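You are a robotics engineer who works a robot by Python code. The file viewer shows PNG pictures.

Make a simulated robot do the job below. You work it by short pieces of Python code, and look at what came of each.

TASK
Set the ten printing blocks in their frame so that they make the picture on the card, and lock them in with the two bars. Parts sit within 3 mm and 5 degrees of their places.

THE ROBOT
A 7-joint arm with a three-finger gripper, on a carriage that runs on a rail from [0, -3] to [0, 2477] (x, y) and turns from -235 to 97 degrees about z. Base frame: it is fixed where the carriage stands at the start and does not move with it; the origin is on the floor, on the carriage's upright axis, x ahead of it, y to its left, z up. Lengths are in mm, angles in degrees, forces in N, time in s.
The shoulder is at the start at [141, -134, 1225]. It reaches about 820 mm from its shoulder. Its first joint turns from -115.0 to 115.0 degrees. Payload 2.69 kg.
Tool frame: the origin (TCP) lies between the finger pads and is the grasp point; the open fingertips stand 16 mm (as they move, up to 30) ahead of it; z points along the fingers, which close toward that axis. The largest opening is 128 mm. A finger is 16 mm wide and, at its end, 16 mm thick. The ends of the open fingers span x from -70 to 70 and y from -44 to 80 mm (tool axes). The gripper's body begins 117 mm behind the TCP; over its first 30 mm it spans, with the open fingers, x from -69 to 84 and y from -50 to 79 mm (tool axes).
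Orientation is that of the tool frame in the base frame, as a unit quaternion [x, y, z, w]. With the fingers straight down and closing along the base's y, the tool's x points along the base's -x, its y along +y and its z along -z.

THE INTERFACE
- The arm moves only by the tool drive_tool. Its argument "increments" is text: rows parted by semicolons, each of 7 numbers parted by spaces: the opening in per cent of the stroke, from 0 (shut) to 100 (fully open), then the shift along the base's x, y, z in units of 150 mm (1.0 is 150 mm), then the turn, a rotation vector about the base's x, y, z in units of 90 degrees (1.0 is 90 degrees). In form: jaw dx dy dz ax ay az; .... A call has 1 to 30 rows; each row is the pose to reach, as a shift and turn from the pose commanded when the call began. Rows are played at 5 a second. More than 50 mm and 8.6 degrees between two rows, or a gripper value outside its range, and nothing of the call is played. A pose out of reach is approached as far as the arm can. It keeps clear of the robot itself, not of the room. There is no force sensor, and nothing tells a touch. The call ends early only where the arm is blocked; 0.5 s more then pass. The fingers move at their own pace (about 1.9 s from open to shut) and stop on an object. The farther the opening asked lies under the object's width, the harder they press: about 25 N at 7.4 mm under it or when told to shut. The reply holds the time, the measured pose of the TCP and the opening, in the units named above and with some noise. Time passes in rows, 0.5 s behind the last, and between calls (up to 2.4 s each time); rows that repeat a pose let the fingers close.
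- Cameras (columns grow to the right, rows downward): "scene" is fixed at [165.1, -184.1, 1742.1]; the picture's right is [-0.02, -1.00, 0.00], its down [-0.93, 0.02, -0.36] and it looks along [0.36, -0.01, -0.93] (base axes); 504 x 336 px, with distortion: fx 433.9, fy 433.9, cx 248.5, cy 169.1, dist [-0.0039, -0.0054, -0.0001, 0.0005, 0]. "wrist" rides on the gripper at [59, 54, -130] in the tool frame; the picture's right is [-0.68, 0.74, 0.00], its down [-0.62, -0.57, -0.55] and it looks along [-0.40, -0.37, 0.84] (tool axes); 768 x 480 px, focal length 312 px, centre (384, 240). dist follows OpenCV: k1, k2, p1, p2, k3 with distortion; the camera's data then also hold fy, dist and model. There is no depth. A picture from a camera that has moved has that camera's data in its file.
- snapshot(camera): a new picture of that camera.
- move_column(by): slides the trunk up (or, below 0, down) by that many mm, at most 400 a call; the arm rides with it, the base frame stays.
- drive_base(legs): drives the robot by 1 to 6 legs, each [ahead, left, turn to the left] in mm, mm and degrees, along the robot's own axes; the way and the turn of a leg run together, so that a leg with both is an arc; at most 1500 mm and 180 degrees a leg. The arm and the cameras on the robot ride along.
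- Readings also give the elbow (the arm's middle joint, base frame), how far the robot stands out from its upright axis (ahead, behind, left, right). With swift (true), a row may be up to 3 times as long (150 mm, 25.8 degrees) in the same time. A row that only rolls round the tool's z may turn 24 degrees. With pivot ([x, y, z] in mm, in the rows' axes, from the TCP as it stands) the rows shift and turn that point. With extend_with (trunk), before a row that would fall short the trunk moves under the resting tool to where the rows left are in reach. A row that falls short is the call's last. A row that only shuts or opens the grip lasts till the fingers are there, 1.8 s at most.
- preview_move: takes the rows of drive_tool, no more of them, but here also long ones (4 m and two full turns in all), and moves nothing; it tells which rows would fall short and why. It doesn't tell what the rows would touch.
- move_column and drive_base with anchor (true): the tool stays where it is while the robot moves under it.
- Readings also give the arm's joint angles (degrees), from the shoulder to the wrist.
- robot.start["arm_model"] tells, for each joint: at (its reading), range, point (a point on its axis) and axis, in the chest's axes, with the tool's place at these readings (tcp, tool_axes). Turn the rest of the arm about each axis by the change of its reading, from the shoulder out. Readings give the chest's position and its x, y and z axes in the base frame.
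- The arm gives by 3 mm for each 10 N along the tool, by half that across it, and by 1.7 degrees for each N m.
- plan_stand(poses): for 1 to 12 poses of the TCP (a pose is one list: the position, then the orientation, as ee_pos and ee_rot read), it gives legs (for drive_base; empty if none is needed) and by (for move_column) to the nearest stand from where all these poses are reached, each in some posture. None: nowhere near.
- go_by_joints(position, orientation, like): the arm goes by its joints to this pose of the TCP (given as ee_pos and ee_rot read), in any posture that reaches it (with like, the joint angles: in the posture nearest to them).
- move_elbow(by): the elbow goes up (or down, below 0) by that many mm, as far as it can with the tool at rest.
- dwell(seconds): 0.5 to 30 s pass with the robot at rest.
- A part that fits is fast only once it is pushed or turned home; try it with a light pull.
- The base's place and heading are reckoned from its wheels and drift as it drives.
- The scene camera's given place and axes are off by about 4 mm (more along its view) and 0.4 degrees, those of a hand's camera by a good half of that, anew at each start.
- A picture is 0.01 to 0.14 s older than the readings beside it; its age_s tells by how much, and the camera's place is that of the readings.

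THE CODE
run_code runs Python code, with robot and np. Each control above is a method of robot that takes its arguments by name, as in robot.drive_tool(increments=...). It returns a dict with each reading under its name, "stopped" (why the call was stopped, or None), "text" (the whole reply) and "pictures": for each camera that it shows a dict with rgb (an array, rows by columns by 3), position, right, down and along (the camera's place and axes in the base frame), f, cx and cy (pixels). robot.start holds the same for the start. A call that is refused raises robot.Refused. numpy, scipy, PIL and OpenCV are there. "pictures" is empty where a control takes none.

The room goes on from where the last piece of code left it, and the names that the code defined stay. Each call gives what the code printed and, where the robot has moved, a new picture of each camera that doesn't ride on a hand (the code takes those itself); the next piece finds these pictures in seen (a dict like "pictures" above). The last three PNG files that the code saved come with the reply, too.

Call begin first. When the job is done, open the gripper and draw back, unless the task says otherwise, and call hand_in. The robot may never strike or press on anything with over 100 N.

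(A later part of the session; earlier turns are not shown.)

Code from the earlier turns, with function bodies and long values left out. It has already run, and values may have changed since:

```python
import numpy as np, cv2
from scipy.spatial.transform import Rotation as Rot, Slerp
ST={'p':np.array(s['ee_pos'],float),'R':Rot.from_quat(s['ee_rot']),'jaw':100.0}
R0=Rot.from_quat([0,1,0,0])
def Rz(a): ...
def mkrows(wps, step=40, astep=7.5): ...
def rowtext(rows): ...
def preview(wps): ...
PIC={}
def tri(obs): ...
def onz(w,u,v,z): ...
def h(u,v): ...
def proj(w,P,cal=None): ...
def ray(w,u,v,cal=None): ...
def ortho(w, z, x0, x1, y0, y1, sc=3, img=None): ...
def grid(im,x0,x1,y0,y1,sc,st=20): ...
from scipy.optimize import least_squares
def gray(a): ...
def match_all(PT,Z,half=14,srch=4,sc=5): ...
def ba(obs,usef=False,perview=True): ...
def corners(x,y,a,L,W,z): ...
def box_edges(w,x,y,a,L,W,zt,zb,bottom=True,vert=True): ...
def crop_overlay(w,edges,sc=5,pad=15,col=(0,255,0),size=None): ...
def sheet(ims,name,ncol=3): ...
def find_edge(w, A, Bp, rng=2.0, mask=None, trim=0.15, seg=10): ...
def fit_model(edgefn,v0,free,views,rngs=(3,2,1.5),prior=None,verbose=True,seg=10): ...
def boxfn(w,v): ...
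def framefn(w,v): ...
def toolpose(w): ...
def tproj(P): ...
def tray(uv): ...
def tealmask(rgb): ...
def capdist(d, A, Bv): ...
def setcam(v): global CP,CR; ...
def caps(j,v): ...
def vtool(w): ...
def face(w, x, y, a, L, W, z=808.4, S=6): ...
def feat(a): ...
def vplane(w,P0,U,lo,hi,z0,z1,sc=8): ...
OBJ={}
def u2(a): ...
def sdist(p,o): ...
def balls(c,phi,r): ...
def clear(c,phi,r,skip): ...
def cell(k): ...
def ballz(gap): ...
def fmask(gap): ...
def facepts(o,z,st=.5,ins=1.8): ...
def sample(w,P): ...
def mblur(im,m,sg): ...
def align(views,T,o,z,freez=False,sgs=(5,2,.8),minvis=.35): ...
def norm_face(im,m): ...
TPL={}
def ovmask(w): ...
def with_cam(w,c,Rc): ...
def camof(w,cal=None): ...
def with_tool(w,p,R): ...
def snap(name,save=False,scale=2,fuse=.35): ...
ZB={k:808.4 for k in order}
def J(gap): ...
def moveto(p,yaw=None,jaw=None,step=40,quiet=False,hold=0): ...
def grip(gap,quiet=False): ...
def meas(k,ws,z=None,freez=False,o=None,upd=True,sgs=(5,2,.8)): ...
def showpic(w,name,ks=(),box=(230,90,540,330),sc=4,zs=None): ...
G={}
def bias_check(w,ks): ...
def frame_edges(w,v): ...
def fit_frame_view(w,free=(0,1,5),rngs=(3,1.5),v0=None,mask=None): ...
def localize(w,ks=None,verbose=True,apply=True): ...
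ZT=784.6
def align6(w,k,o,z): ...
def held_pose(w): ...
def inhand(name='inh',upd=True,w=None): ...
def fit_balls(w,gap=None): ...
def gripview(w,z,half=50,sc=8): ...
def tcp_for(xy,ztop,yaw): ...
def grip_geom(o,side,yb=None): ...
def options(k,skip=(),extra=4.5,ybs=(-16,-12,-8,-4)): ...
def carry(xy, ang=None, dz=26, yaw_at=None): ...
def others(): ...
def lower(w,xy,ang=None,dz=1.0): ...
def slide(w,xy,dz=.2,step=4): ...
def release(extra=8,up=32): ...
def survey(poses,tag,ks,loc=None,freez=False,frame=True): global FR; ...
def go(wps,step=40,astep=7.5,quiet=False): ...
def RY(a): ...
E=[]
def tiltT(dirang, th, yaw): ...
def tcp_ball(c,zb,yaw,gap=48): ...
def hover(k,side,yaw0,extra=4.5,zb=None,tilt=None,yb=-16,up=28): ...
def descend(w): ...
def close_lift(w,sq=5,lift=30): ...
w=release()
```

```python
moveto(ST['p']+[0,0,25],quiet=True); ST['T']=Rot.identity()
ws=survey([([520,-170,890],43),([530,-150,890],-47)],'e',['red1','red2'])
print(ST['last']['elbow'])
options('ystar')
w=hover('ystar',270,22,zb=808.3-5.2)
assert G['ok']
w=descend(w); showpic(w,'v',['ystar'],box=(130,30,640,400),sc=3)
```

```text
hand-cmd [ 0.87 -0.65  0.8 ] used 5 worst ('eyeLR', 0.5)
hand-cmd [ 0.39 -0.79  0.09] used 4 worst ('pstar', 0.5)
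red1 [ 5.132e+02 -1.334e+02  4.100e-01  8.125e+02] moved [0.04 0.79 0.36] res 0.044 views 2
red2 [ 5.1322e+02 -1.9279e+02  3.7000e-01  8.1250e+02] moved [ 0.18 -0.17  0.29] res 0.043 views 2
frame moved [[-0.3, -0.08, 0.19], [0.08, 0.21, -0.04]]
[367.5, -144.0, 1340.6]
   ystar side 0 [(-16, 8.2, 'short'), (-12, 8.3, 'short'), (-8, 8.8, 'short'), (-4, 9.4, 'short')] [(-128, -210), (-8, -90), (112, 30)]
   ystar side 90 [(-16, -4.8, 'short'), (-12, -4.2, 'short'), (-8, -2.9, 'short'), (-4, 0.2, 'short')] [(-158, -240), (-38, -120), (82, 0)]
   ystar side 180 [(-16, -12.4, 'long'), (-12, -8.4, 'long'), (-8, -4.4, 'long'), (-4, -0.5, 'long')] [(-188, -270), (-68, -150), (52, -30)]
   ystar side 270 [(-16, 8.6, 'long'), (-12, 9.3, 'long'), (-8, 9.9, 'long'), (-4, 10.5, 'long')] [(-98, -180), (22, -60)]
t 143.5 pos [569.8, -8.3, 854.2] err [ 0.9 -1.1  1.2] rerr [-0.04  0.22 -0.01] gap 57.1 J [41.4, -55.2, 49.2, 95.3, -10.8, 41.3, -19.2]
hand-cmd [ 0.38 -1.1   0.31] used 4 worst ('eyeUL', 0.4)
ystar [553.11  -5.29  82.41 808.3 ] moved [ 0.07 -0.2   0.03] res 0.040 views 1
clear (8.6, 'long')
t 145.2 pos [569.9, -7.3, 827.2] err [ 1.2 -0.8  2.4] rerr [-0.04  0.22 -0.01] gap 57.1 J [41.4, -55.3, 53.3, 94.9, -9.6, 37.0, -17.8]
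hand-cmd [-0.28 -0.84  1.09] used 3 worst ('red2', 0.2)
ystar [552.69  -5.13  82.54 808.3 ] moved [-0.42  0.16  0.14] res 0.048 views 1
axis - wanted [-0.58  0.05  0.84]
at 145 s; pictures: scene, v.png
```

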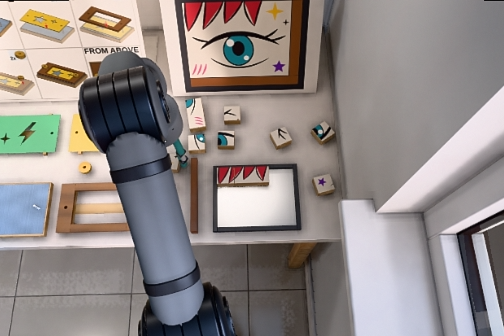

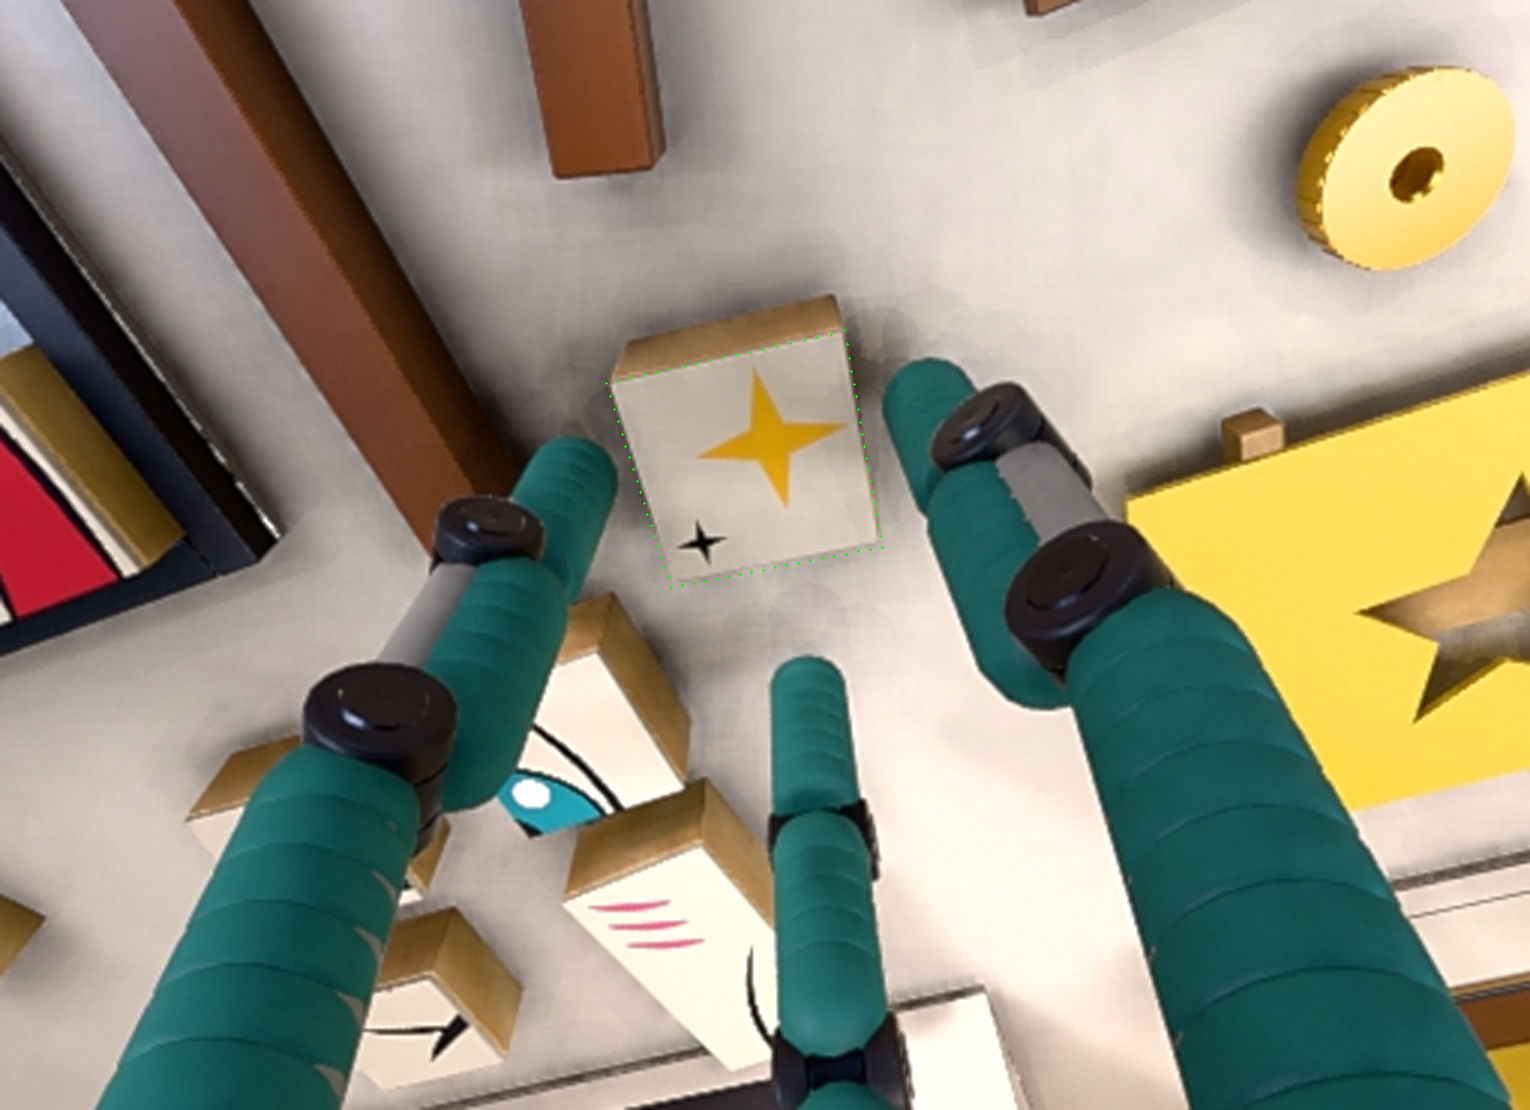

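```python
moveto(ST['p']-[0,0,.6],quiet=True); w=snap('low_ystar'); localize(w,others())
w=close_lift(w,lift=34)
w=carry(cell('ystar')+[-3,-6],dz=30,yaw_at=-60)
w=lower(w,cell('ystar')+[-3,-6])
w=slide(w,cell('ystar')+[-.5,-1.0])
showpic(w,'v2',['ystar','red2'])
w=release()
showpic(w,'v',['ystar','red2'])
```

```text
hand-cmd [-0.74 -0.68  0.91] used 3 worst ('red1', 0.2)
t 146.9 pos [569.5, -7.7, 824.6] err [ 0.8 -1.2  0.4] rerr [-0.04  0.22 -0.01] gap 47.7 J [41.4, -55.2, 53.6, 94.7, -9.6, 37.0, -17.9]
in hand: shift [-0.1  -0.02 -0.  ] turn -0.19 res 0.054 | 6dof shift [-2.12 -1.95  6.48] tilt [-2.1 -6.1] res 0.054 vis 1.00
t 148.9 pos [569.8, -7.5, 858.4] err [ 1.1 -1.   0.2] rerr [-0.04  0.22 -0.23] gap 47.7 J [40.9, -54.6, 48.3, 95.8, -10.9, 41.9, -19.4]
in hand: shift [ 0.   -0.01  0.  ] turn 0.01 res 0.056 | 6dof shift [-2.14 -2.06  6.9 ] tilt [-1.6 -7.5] res 0.056 vis 1.00
t 152.7 pos [512.2, -273.2, 860.4] err [ 0.9 -0.9  1.1] rerr [-0.04  0.16 -0.16] gap 47.7 J [59.7, -39.4, 47.7, 97.6, -10.6, 40.3, 29.2]
hand-cmd [ 0.74 -0.65  0.46] used 1 worst ('lashR', 0.1)
in hand: shift [ 0.   -0.07  0.  ] turn -0.03 res 0.055 | 6dof shift [-3.08 -2.96  9.76] tilt [-6.5  5.4] res 0.054 vis 1.00
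frame seen at [0.09 0.  ]
t 154.7 pos [511.3, -272.7, 831.2] err [ 0.5 -0.9  1.2] rerr [-0.04  0.16 -0.19] gap 47.7 J [59.6, -39.3, 52.1, 97.3, -9.3, 35.6, 30.6]
hand-cmd [ 1.11 -0.75  0.66] used 1 worst ('lashR', 0.2)
in hand: shift [ 0.01  0.   -0.  ] turn -0.13 res 0.056 | 6dof shift [-3.08 -2.9   9.81] tilt [-6.3  5.8] res 0.055 vis 1.00
held at [ 5.1170e+02 -2.5779e+02  1.7000e-01] 813.77 wanted [ 511.19 -257.54]
t 155.8 pos [513.5, -267.4, 830.6] err [ 0.7 -0.9  1.7] rerr [-0.04  0.16 -0.19] gap 47.7 J [59.2, -39.6, 52.0, 97.6, -9.2, 35.3, 31.3]
hand-cmd [ 0.86 -0.54  1.19] used 2 worst ('lashR', 0.4)
in hand: shift [ 0.01  0.01 -0.  ] turn -0.15 res 0.054 | 6dof shift [-3.1  -2.91  9.88] tilt [-7.3  4.9] res 0.054 vis 1.00
held at [ 5.1345e+02 -2.5233e+02  1.7000e-01] 813.22 wanted [ 513.69 -252.54]
t 156.8 pos [513.5, -267.4, 830.6] err [ 0.7 -0.9  1.7] rerr [-0.04  0.16 -0.19] gap 55.5 J [59.2, -39.6, 52.0, 97.6, -9.2, 35.3, 31.3]
t 158.4 pos [514.3, -267.2, 862.6] err [ 1.5 -0.7  1.7] rerr [-0.04  0.16 -0.1 ] gap 55.5 J [58.7, -39.1, 47.2, 98.4, -10.5, 40.0, 29.9]
hand-cmd [ 1.05 -0.35  0.27] used 2 worst ('lashR', 0.3)
ystar [ 5.1345e+02 -2.5205e+02  4.0000e-01  8.1250e+02] moved [-0.    0.28  0.24] res 0.029 views 1
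off its cell [-0.74 -0.51]
at 158 s; pictures: scene, v2.png, v.png
```

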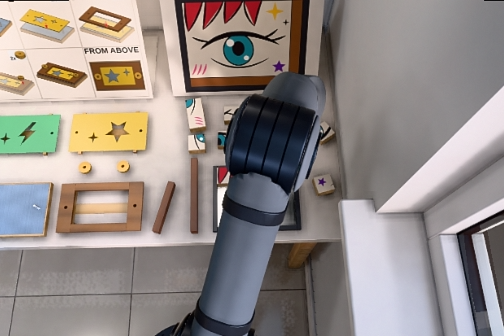

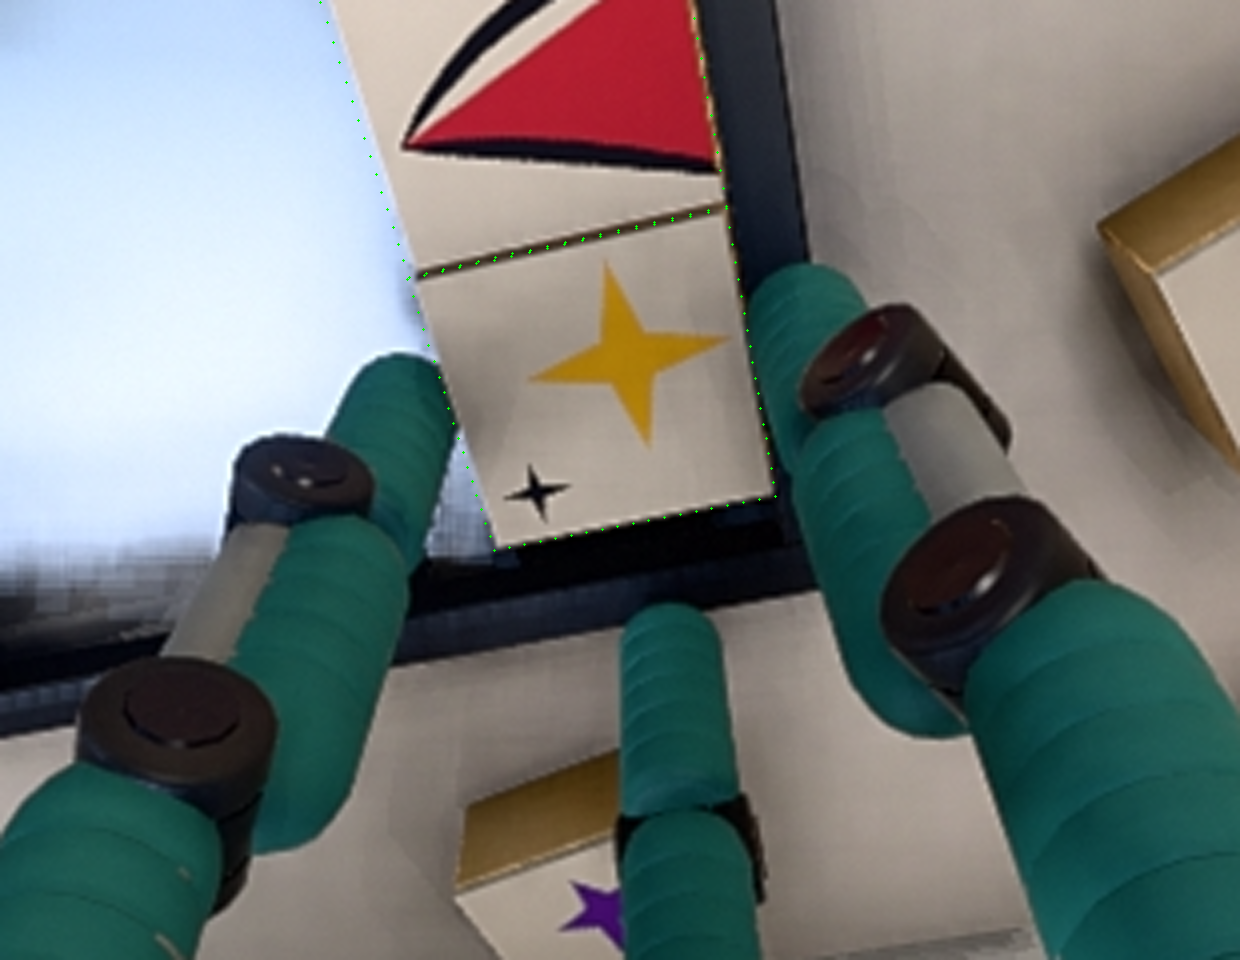

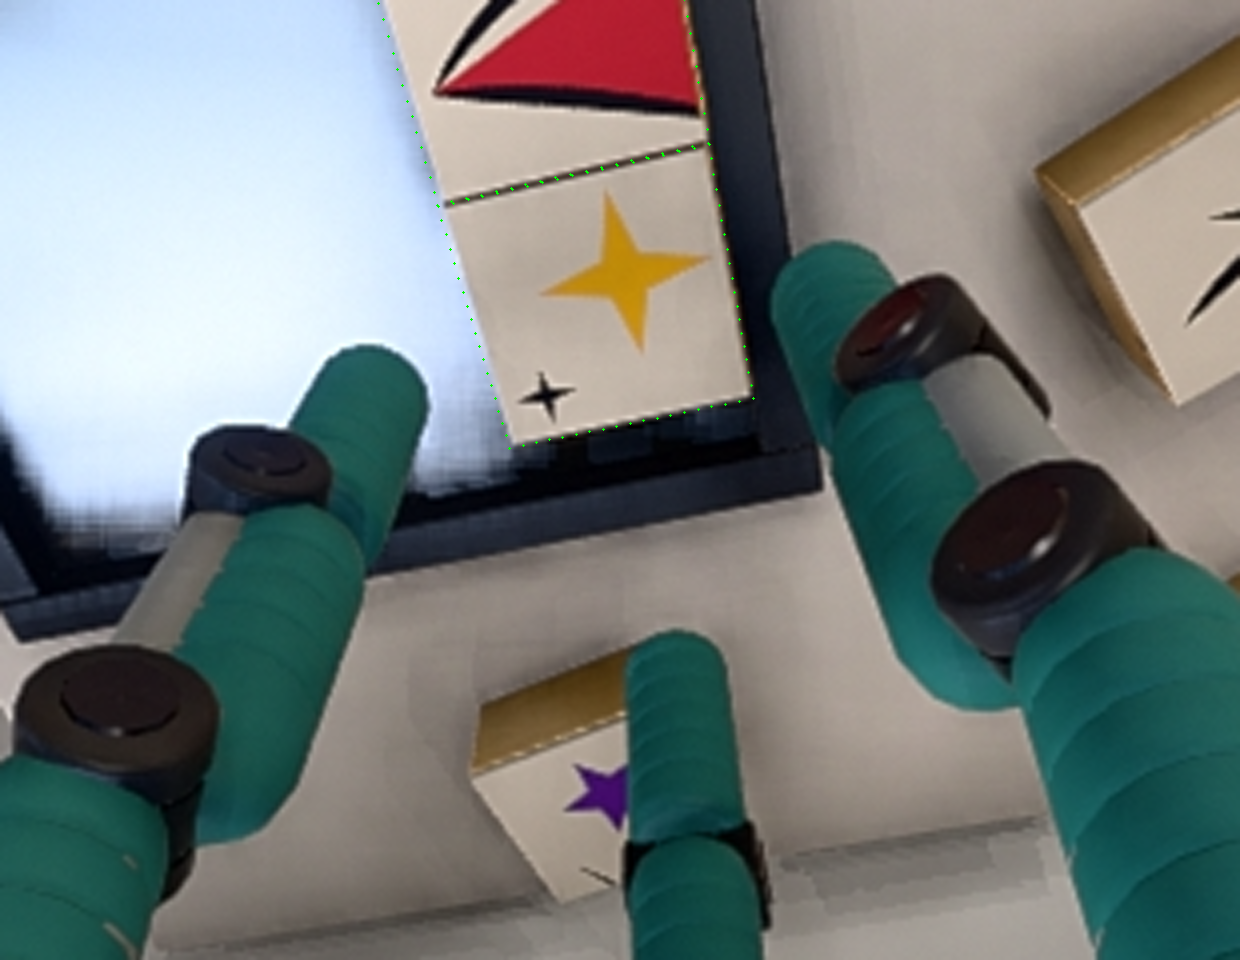

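```python
def inhand(name='inh',upd=True,w=None):
    k=G['k']; w=w or snap(name); o,z=held_pose(w); p,R=vtool(w)
    a=align([w],TPL[k],o,z,False,sgs=(3,.8),minvis=.2)
    rel=R.inv().apply(np.array([a[0][0],a[0][1],z])-p); d=rel-G['rel']
    print('in hand: shift',d.round(2),'turn %.2f'%(a[0][2]-o[2]),'res %.3f'%a[1])
    G['ok']=a[1]<.13 and abs(d).max()<2 and abs(a[0][2]-o[2])<3
    if upd and a[1]<.13: G['rel']=rel; G['dang']+=a[0][2]-o[2]
    OBJ[k],ZB[k]=held_pose(w)
    return w
ST['p']=ST['p']+[.6,-.5,.5]
options('lashL')
w=hover('lashL',180,-89,zb=808.3-5.4); assert G['ok']
w=descend(w); assert G['ok']
w=close_lift(w,lift=36); showpic(w,'v2',['lashL']); assert G['ok']
w=carry(cell('lashL')+[-5,-3],dz=30,yaw_at=90); showpic(w,'v',['lashL','red1','red2'],box=(130,30,640,400),sc=3)
```

```text
lashL side 0 [(-16, -12.8, 'eyeUR'), (-12, -9.8, 'eyeUR'), (-8, -5.8, 'eyeUR'), (-4, -1.8, 'eyeUR')] [(-149, 30), (-29, 150), (91, 270)]
   lashL side 90 [(-16, 6.9, 'eyeUR'), (-12, 6.7, 'eyeUR'), (-8, 6.5, 'eyeUR'), (-4, 6.3, 'eyeUR')] [(-179, 0), (-59, 120), (61, 240)]
   lashL side 180 [(-16, 1.0, 'card'), (-12, 5.0, 'card'), (-8, 9.0, 'card'), (-4, 13.0, 'card')] [(-209, -30), (-89, 90), (31, 210)]
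   lashL side 270 [(-16, 7.2, 'eyeUR'), (-12, 7.4, 'eyeUR'), (-8, 8.2, 'eyeUR'), (-4, 9.9, 'eyeUR')] [(-119, 60), (1, 180), (121, 300)]
t 162.6 pos [691.0, -149.6, 853.0] err [ 0.5 -0.3  0.2] rerr [ 0.32  0.   -0.31] gap 57.0 J [29.3, -20.8, 68.1, 51.7, -19.2, 70.7, 61.4]
hand-cmd [-0.48  1.24  0.27] used 3 worst ('ystar', 0.3)
lashL [ 674.62 -149.31 -178.92  808.3 ] moved [0.16 0.21 0.45] res 0.075 views 1
clear (1.0, 'card')
t 164.4 pos [690.3, -150.1, 825.4] err [-0.7 -0.1  0.8] rerr [ 0.32  0.   -0.15] gap 57.1 J [29.1, -20.3, 71.8, 50.8, -18.2, 67.4, 62.2]
hand-cmd [-1.05  0.12  0.79] used 3 worst ('ystar', 0.3)
lashL [ 674.63 -149.46 -178.85  808.3 ] moved [ 0.01 -0.15  0.07] res 0.089 views 1
axis - wanted [-0.67 -0.88  0.57]
t 165.5 pos [690.3, -150.3, 825.5] err [-0.7 -0.3  0.9] rerr [ 0.32  0.   -0.15] gap 46.7 J [29.1, -20.3, 71.8, 50.8, -18.2, 67.4, 62.1]
in hand: shift [-0.71  0.53 -0.  ] turn -0.45 res 0.088
t 167.2 pos [690.2, -150.0, 862.8] err [-0.8  0.   2.2] rerr [ 0.24 -0.08 -0.15] gap 46.7 J [28.7, -19.8, 67.1, 51.9, -19.6, 71.8, 60.6]
in hand: shift [0.07 0.02 0.  ] turn 0.17 res 0.089
t 173.1 pos [455.0, -137.4, 861.2] err [ 0.4 -1.2  1.6] rerr [-0.24  0.08  0.  ] gap 46.7 J [65.2, -66.3, 39.0, 118.8, -7.1, 26.0, -95.0]
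hand-cmd [ 0.2  -0.16  0.55] used 2 worst ('ystar', 0.3)
in hand: shift [-0.01  0.04  0.  ] turn -0.28 res 0.063
frame seen at [0.18 0.15]
at 173 s; pictures: scene, v2.png, v.png
```

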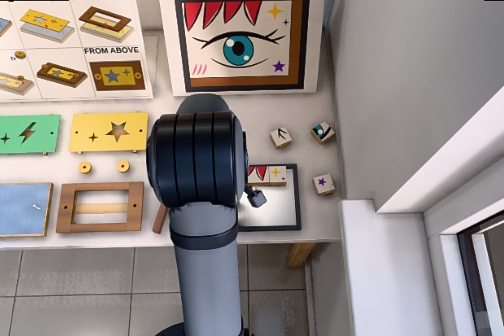

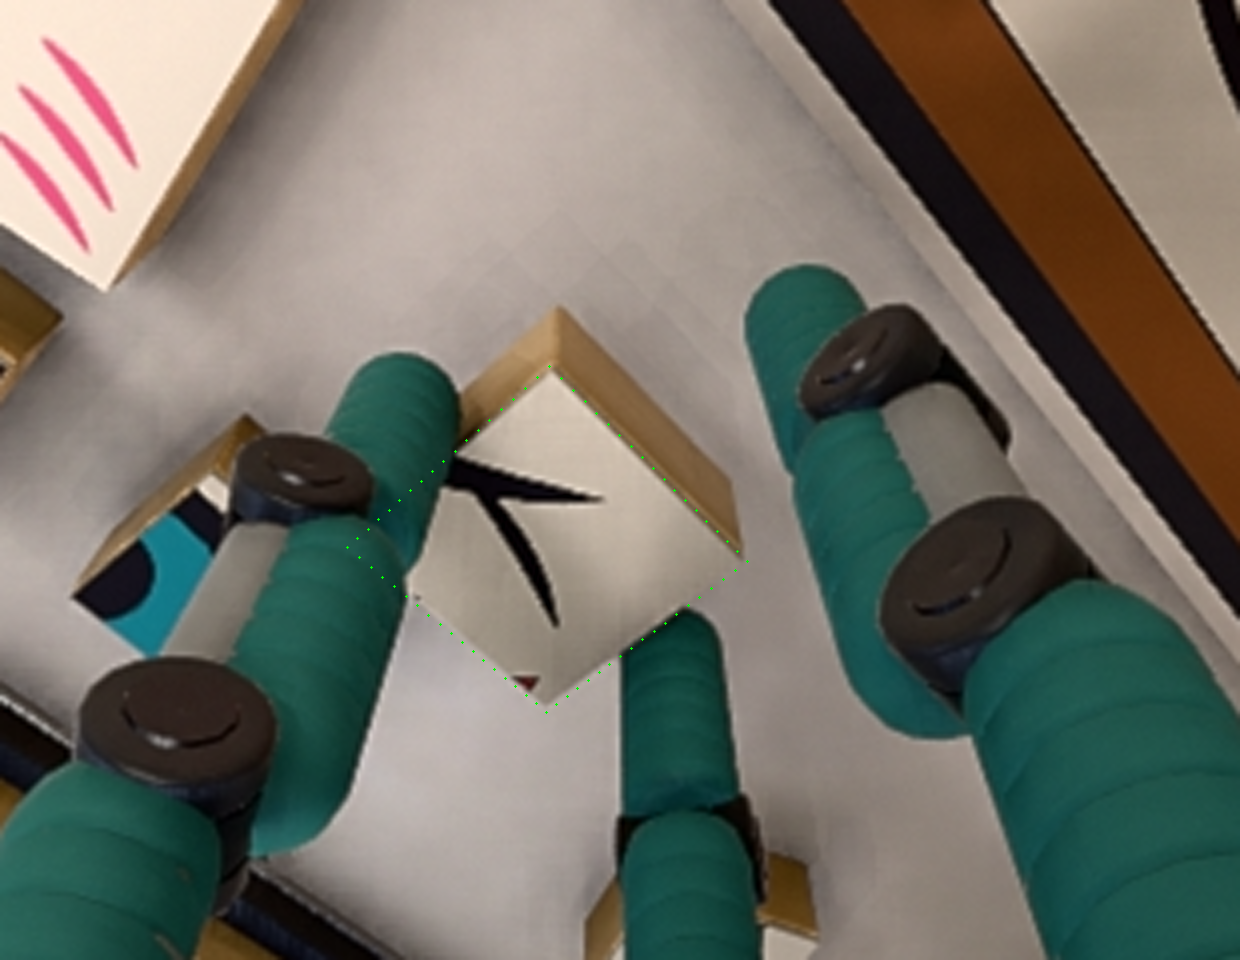

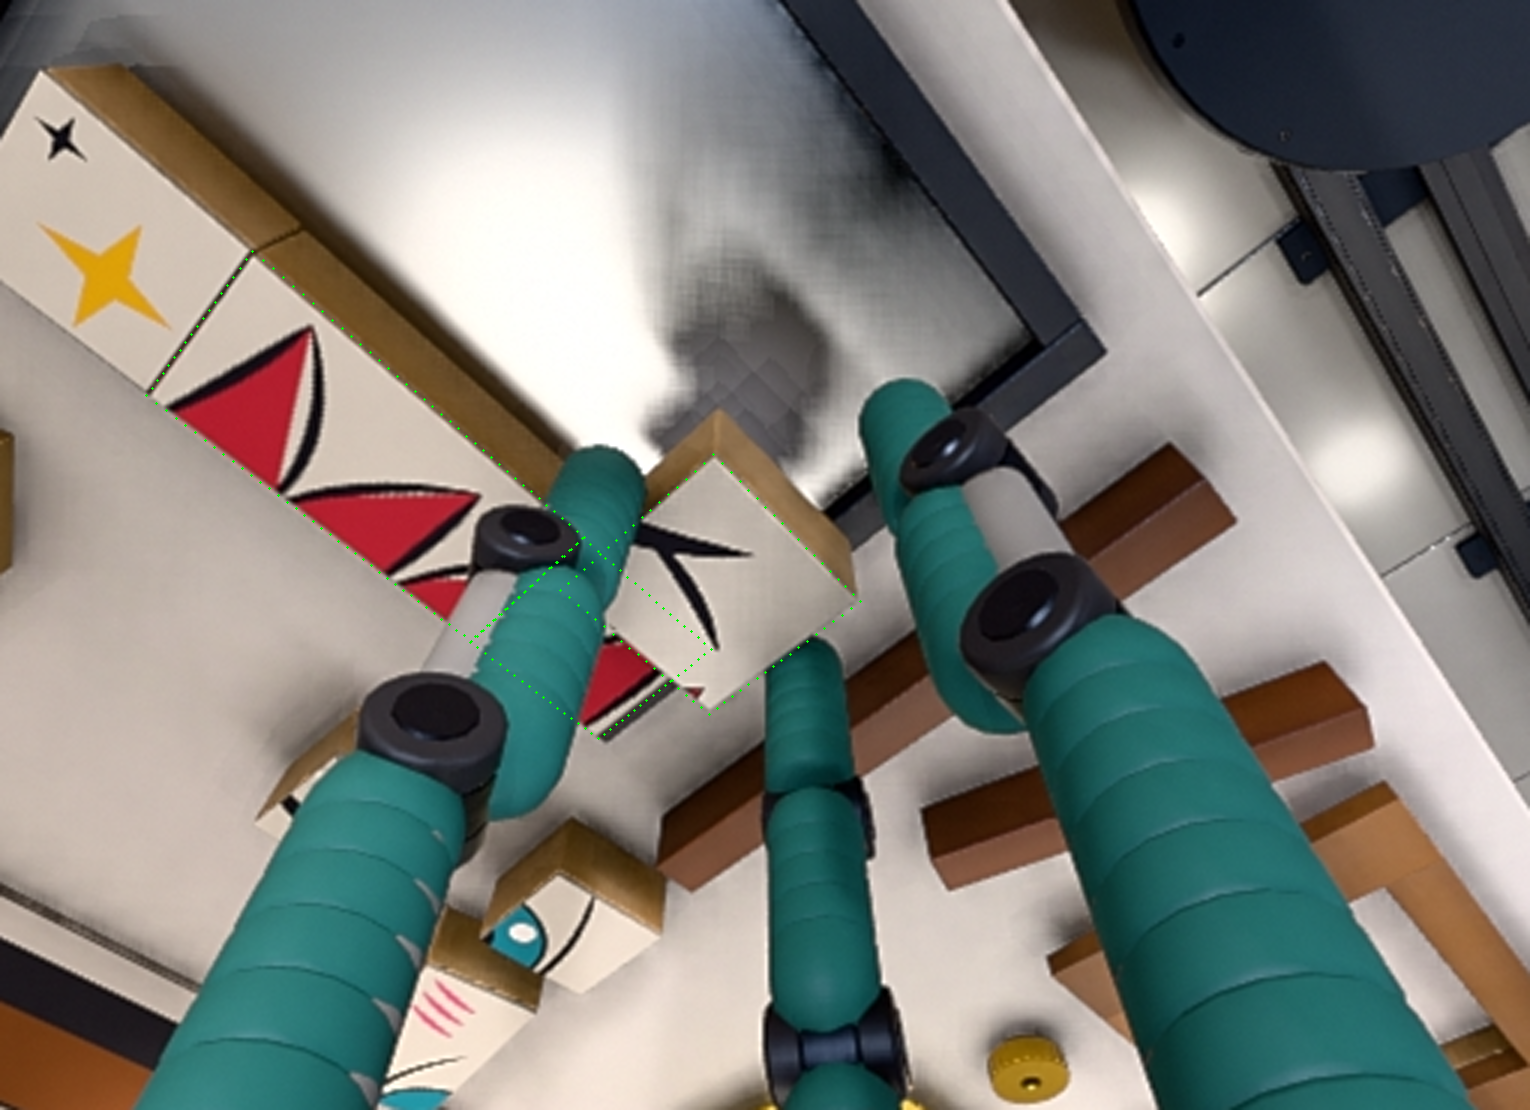

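```python
w=lower(w,cell('lashL')+[-5,-3]); assert G['ok']
w=slide(w,cell('lashL')+[-.4,-.3])
showpic(w,'v2',['lashL','red2'])
w=release()
moveto(ST['p']+[0,0,25],quiet=True)
ws=survey([([520,-190,890],43),([560,-250,900],-47),([540,-180,890],-137)],'g',['red1','red2','ystar','lashL'])
showpic(ws[1],'v',['eyeUL','pstar','lashR'],box=(130,100,640,400),sc=3)
```

```text
t 175.1 pos [454.4, -137.0, 831.0] err [-0.  -0.9  0.9] rerr [-0.24  0.08 -0.28] gap 46.7 J [65.4, -66.5, 44.4, 118.1, -5.8, 20.5, -93.4]
hand-cmd [ 0.69 -0.17  0.55] used 2 worst ('ystar', 0.2)
in hand: shift [ 0. -0.  0.] turn -0.19 res 0.065
held at [ 4.6981e+02 -1.3636e+02  1.7000e-01] 813.55 wanted [ 469.34 -136.15]
t 176.2 pos [457.6, -134.5, 831.0] err [-1.  -1.3  1.7] rerr [-0.24  0.08 -0.28] gap 46.7 J [64.7, -66.2, 44.8, 117.3, -5.9, 20.9, -93.1]
hand-cmd [ 0.4  -0.36  0.19] used 2 worst ('ystar', 0.4)
in hand: shift [-0.  0.  0.] turn -0.01 res 0.066
held at [ 4.7367e+02 -1.3360e+02  1.7000e-01] 812.35 wanted [ 473.94 -133.45]
t 177.2 pos [457.7, -134.5, 831.0] err [-0.9 -1.3  1.7] rerr [-0.16 -0.    0.29] gap 55.5 J [64.7, -66.2, 44.8, 117.3, -5.9, 20.9, -93.6]
t 178.8 pos [458.9, -135.2, 861.8] err [ 0.3 -2.   0.5] rerr [-0.16 -0.    0.29] gap 55.5 J [63.9, -65.3, 39.0, 118.3, -7.2, 26.3, -95.3]
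hand-cmd [ 0.15  0.11 -0.04] used 3 worst ('lashR', 0.6)
lashL [ 4.7383e+02 -1.3336e+02  1.5000e-01  8.1250e+02] moved [ 0.16  0.25 -0.01] res 0.046 views 1
off its cell [-0.52 -0.2 ]
hand-cmd [ 0.47  0.31 -0.01] used 5 worst ('lashR', 0.4)
hand-cmd [0.57 0.03 0.47] used 3 worst ('pstar', 0.5)
hand-cmd [-0.54  0.39  0.58] used 4 worst ('eyeUL', 1.3)
red1 [ 5.1328e+02 -1.3348e+02  4.3000e-01  8.1250e+02] moved [ 0.08 -0.08  0.03] res 0.037 views 2
red2 [ 5.1335e+02 -1.9269e+02  3.4000e-01  8.1250e+02] moved [ 0.13  0.1  -0.02] res 0.042 views 3
ystar [ 5.1356e+02 -2.5205e+02  1.7000e-01  8.1250e+02] moved [ 0.11 -0.   -0.23] res 0.028 views 3
lashL [ 4.7407e+02 -1.3340e+02  2.8000e-01  8.1250e+02] moved [ 0.25 -0.04  0.13] res 0.030 views 2
frame moved [[-0.0, 0.0, 0.07], [0.28, -0.18, -0.25], [-0.44, -0.2, -0.01]]
at 187 s; pictures: scene, v2.png, v.png
```

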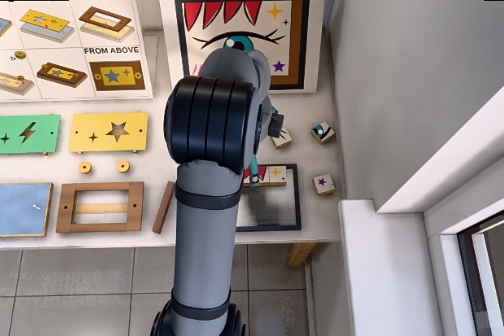

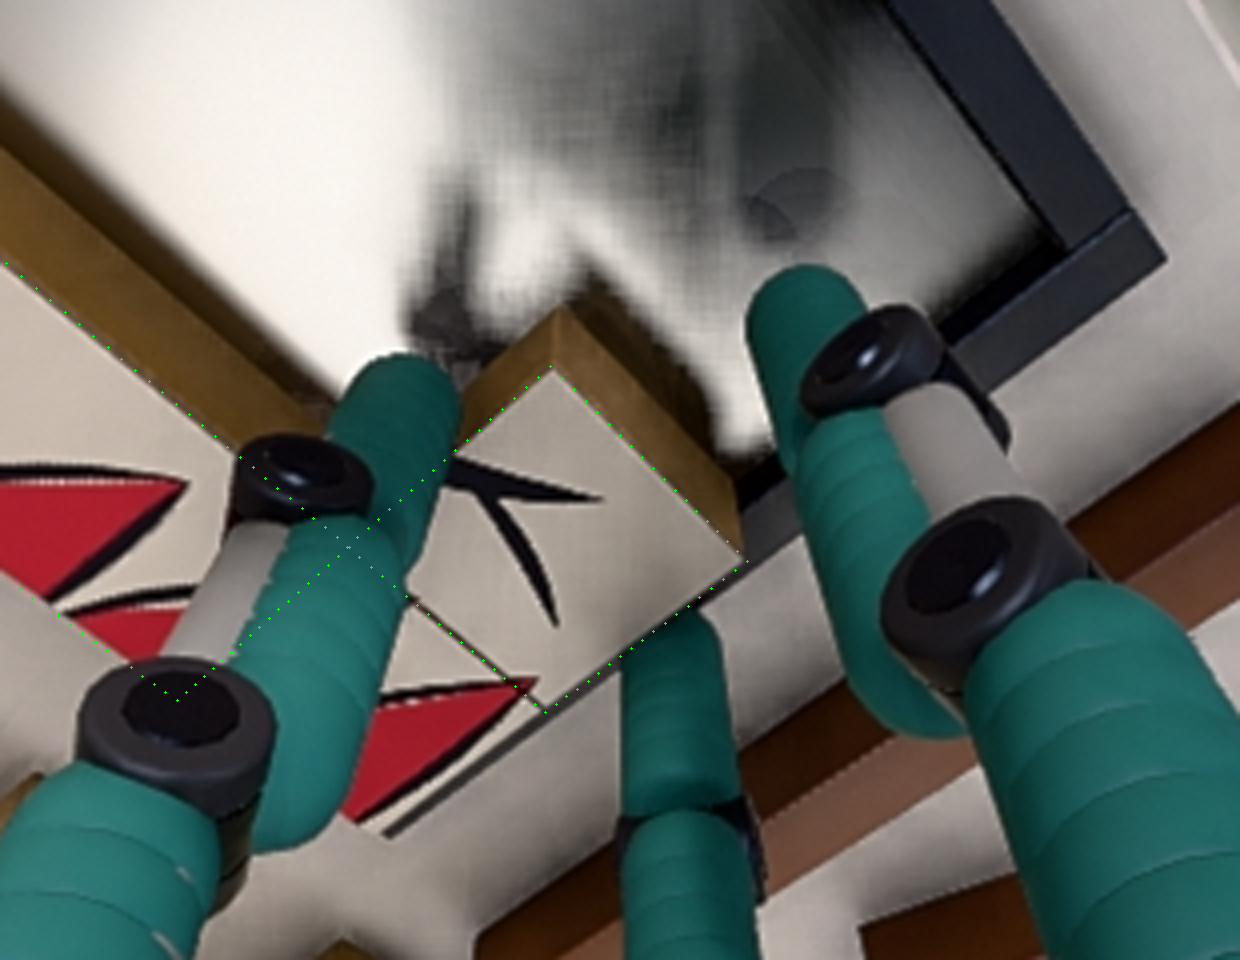

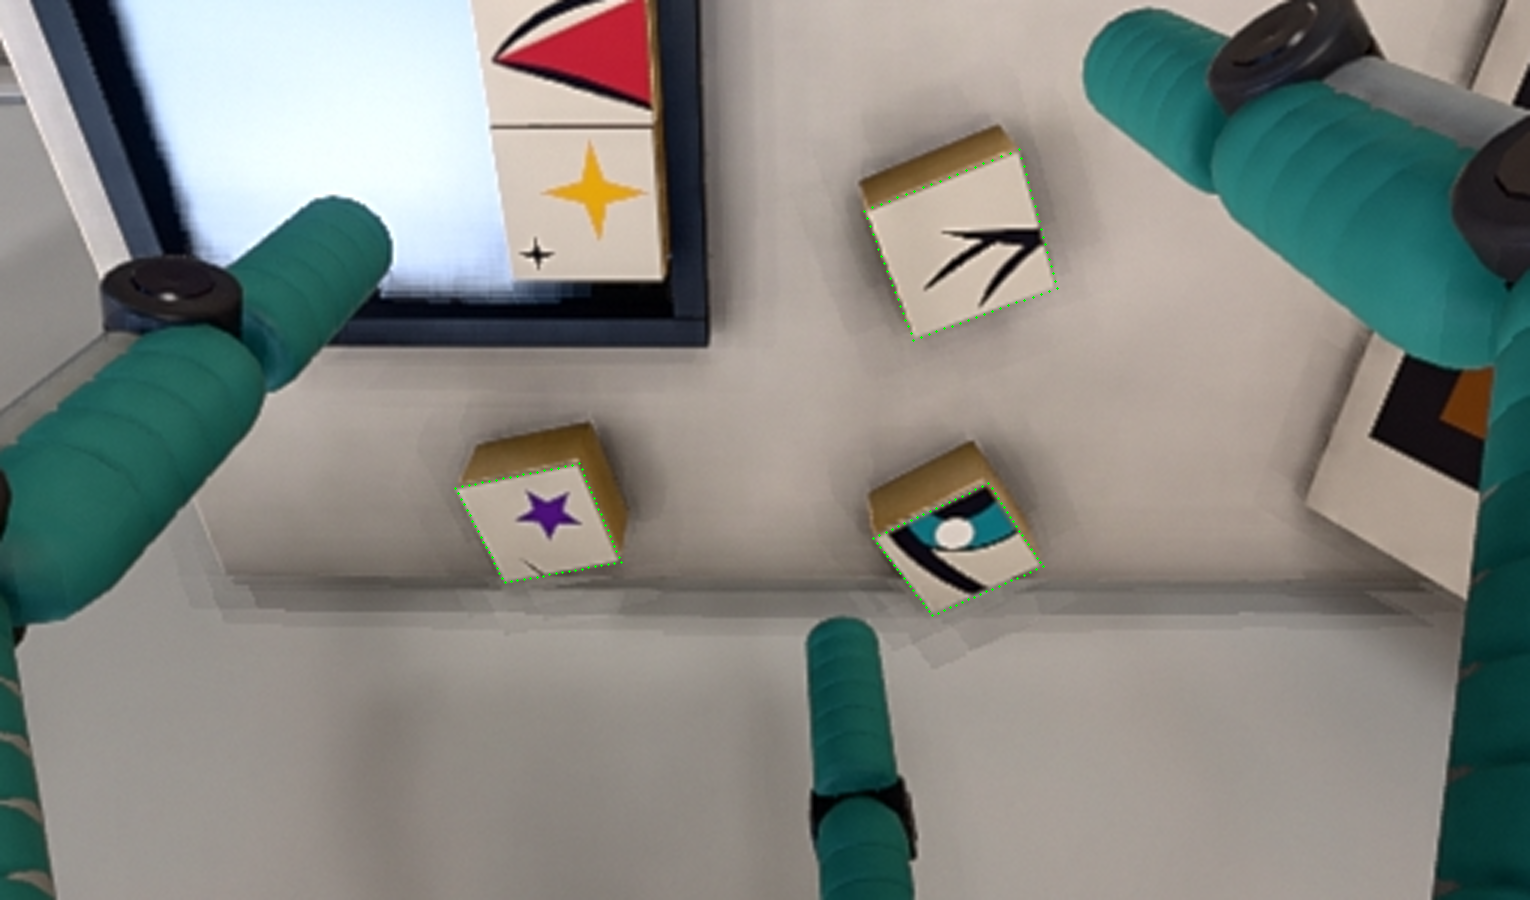

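```python
def knuckle(uvL,uvR):
    def res(v):
        r,t,z=v
        PL=np.array([*(u2(330)*r+u2(60)*t),z]); PR=np.array([*(u2(90)*r+u2(0)*t),z])
        return np.concatenate([tproj(PL)-uvL,tproj(PR)-uvR])
    o=least_squares(res,[45,10,-20]); return o.x.round(1),o.fun.round(1)
print('f50 r=40',knuckle((284,203),(466,165)),knuckle((244,262),(500,216)))
print('f100 r=72',knuckle((186,193),(555,112)),knuckle((93,262),(656,150)))
sheet([cv2.resize(PIC['w1']['rgb'][220:400,100:330],None,fx=4,fy=4,interpolation=cv2.INTER_CUBIC),cv2.resize(PIC['s0']['rgb'][130:310,300:504],None,fx=4,fy=4,interpolation=cv2.INTER_CUBIC)],'v2',2)
moveto([420,-250,1000],-47,100,quiet=True,hold=1); w=snap('wl0'); moveto([330,-250,1000],-10,quiet=True,hold=1); w2=snap('wl1')
sheet([w['rgb'],w2['rgb']],'v',2)
```

```text
f50 r=40 (array([ 48.1,   5.3, -10.9]), array([-0. , -0.1,  0. ,  0.1])) (array([ 48.7,   6.9, -55.6]), array([ 0.2,  0.9, -0.2, -0.8]))
f100 r=72 (array([ 79.3,   8.6, -28.2]), array([ 0. ,  0.1, -0. , -0.1])) (array([ 80.6,   8.4, -69.6]), array([ 0. ,  0.1, -0. , -0. ]))
at 191 s; pictures: scene, v2.png, v.png
```

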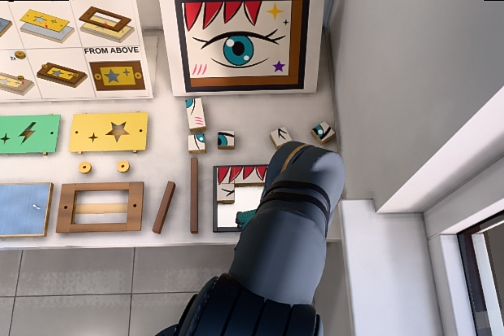

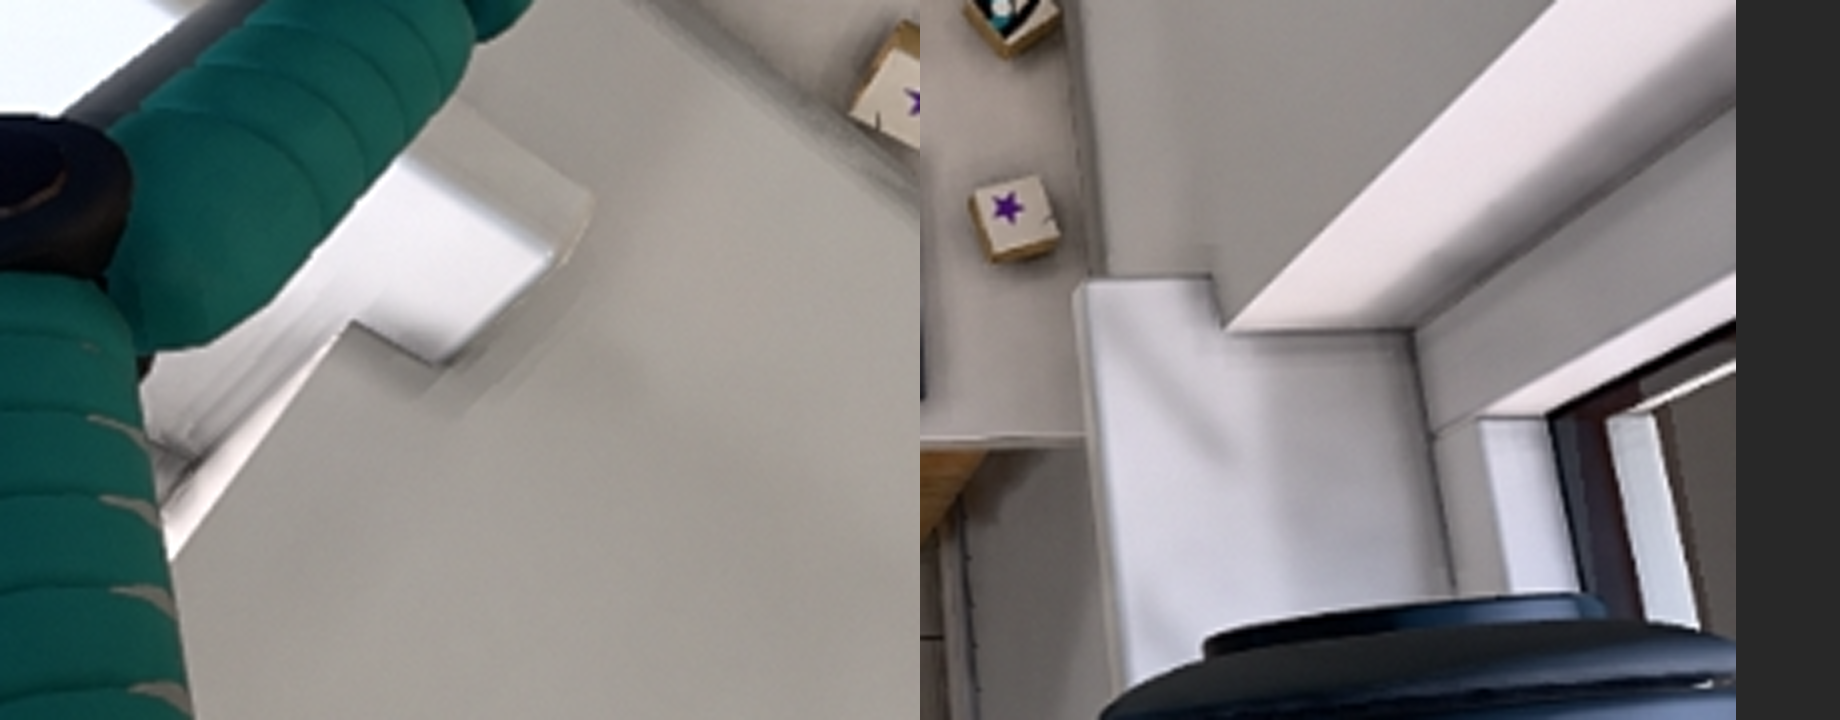

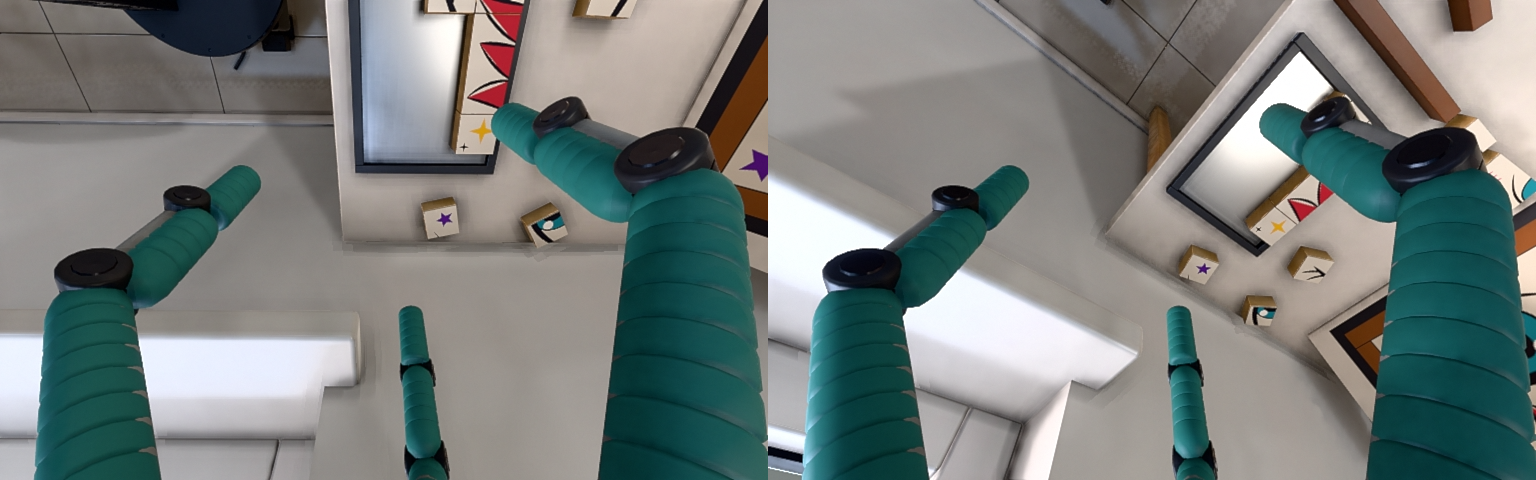

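```python
print('wall corner',tri([('wl0',324,386),('wl1',303,381),('w1',187.6,299.6)]),tri([('wl0',324,386),('wl1',303,381),('s0',376.1,211.6)]))
print('sill corner',tri([('wl0',355,338),('wl1',367,352),('w1',237,284)]))
print('table edge at',[onz(PIC['wl0'],u,v,ZT).round(1) for u,v in [(344,241),(500,244),(600,245)]])
print(ST['last']['elbow'],ST['last']['joint angles'])
moveto([500,-200,950],-47,quiet=True)
def hand_spheres(gap):
    r=gap/2+8; z=ballz(gap); S=[]
    for a in (90,210,330):
        e=u2(a)
        S+=[([*(e*r),z],8,'ball'),([*(e*r),z-25],9,'distal'),([*(e*(r+8)),z-35],13,'knuckle'),([*(e*(r+8)),z-77],15,'mid'),([*(e*36),-117],16,'root')]
    for a in range(0,360,15):
        for zz in (-117,-160,-220,-280,-330): S.append(([*(u2(a)*55),zz],0,'body'))
    S.append(([59,54,-140],28,'camera'))
    return S
def wall_clear(p,R,gap,yw):
    out={}
    for q,rad,nm in hand_spheres(gap):
        P_=p+R.apply(q); out[nm]=min(out.get(nm,999),round(float(P_[1]-rad-yw),1))
    return out
o=OBJ['eyeUL']
for yb,th,dirn in [(-16,0,0),(-16,9,o[2]+90),(-20,9,o[2]+90),(-20,10,-90)]:
  for yaw in (o[2]+180,o[2]+60):
    c,r=grip_geom(o,270,yb); T_=tiltT(dirn,th,yaw); R=Rz(yaw)*T_*R0
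    pin=c-r/2*u2(o[2]+270); loc=R.inv().apply([*u2(o[2]+270),0]); loc[2]=0; loc/=np.linalg.norm(loc)
    p=np.array([*pin,802.8])-R.apply(-loc*r/2+[0,0,22])
    print(yb,th,round(yaw),wall_clear(p,R,56,-402),[round(float((p+R.apply([*(u2(a)*36),22]))[2]),1) for a in (90,210,330)])
```

```text
wall corner (array([ 371. , -411.9,  983.4]), [0.3, 0.9, 1.1]) (array([ 371.2, -418.3,  980.3]), [1.1, 2.0, 1.3])
sill corner (array([ 397.4, -362.3,  974.2]), [1.0, 0.4, 1.1])
table edge at [array([ 367.3, -400.1,  784.6]), array([ 577. , -402.5,  784.6]), array([ 712.3, -402.5,  784.6])]
[157.2, -181.2, 1424.0] [79.5, -57.9, 7.9, 128.3, -13.7, 51.0, -24.8]
-16 0 33 {'ball': 9.3, 'distal': 8.3, 'knuckle': -2.9, 'mid': -4.9, 'root': 1.3, 'body': -5.5, 'camera': 34.1} [802.8, 802.8, 802.8]
-16 0 -87 {'ball': 9.3, 'distal': 8.3, 'knuckle': -2.9, 'mid': -4.9, 'root': 1.3, 'body': -5.5, 'camera': 83.5} [802.8, 802.8, 802.8]
-16 9 33 {'ball': 9.3, 'distal': 11.6, 'knuckle': 1.8, 'mid': 5.3, 'root': 19.5, 'body': 13.0, 'camera': 54.6} [794.7, 803.1, 803.1]
-16 9 -87 {'ball': 9.3, 'distal': 11.6, 'knuckle': 1.8, 'mid': 5.3, 'root': 19.5, 'body': 13.0, 'camera': 104.3} [803.1, 803.1, 794.7]
-20 9 33 {'ball': 12.7, 'distal': 14.9, 'knuckle': 5.1, 'mid': 8.6, 'root': 22.8, 'body': 16.4, 'camera': 57.9} [794.7, 803.1, 803.1]
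-20 9 -87 {'ball': 12.7, 'distal': 14.9, 'knuckle': 5.1, 'mid': 8.6, 'root': 22.8, 'body': 16.4, 'camera': 107.6} [803.1, 803.1, 794.7]
-20 10 33 {'ball': 12.9, 'distal': 16.2, 'knuckle': 6.9, 'mid': 12.2, 'root': 29.0, 'body': 22.6, 'camera': 65.1} [795.3, 800.1, 806.1]
-20 10 -87 {'ball': 12.9, 'distal': 16.2, 'knuckle': 6.9, 'mid': 12.2, 'root': 29.0, 'body': 22.6, 'camera': 113.8} [800.1, 806.1, 795.3]
at 193 s; pictures: scene
```

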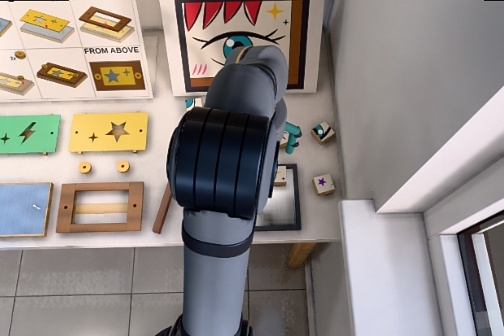

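```python
def room_clear(p,R,gap):
    best=(999,'')
    for q,rad,nm in hand_spheres(gap):
        P_=p+R.apply(q); best=min(best,(round(float(P_[1]-rad+411),1),nm+'-wall'))
        d=np.array([max(P_[0]-399,0),max(P_[1]+361,0),max(940-P_[2],P_[2]-985,0)]); best=min(best,(round(float(np.linalg.norm(d)-rad),1),nm+'-sill'))
    return best
_mk=mkrows
def mkrows(wps,step=40,astep=7.5):
    rows=_mk(wps,step,astep)
    worst=min(room_clear(p,R,max(j*1.28,ST['last']['finger_gap'])) for p,R,j in rows)
    if worst[0]<6: raise RuntimeError('too close to the room: %s'%(worst,))
    return rows
meas('eyeUL',ws)
options('eyeUL',ybs=(-18,))
o=OBJ['eyeUL']
moveto([600,-280,900],-87,J(57),quiet=True)
w=hover('eyeUL',270,-87,zb=800.6,tilt=(o[2]+90,8),yb=-18); print(room_clear(ST['p'],ST['R'],57),ST['last']['elbow'])
showpic(w,'v',['eyeUL'],box=(130,30,640,400),sc=3)
```

```text
eyeUL [ 621.15 -365.93 -146.47  808.3 ] moved [ 0.23 -0.01  0.17] res 0.047 views 3
   eyeUL side 0 [(-18, -2.1, 'wall')] [(-116, 30), (4, 150), (124, 270)]
   eyeUL side 90 [(-18, -17.4, 'wall')] [(-146, 0), (-26, 120), (94, 240)]
   eyeUL side 180 [(-18, 1.5, 'wall')] [(-176, -30), (-56, 90), (64, 210)]
   eyeUL side 270 [(-18, 10.4, 'wall')] [(-206, -60), (-86, 60), (34, 180)]
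t 196.6 pos [609.0, -348.7, 850.8] err [-0.5 -0.3  0.5] rerr [ 0.16  0.14 -0.28] gap 56.2 J [49.9, -25.1, 61.4, 68.3, -19.3, 51.1, 52.6]
hand-cmd [-0.06  0.83 -0.12] used 2 worst ('ystar', 0.2)
eyeUL [ 620.94 -365.67 -146.8   808.3 ] moved [-0.22  0.26 -0.33] res 0.068 views 1
clear (10.4, 'wall')
(11.5, 'knuckle-wall') [405.3, -234.1, 1250.6]
at 197 s; pictures: scene, v.png
```

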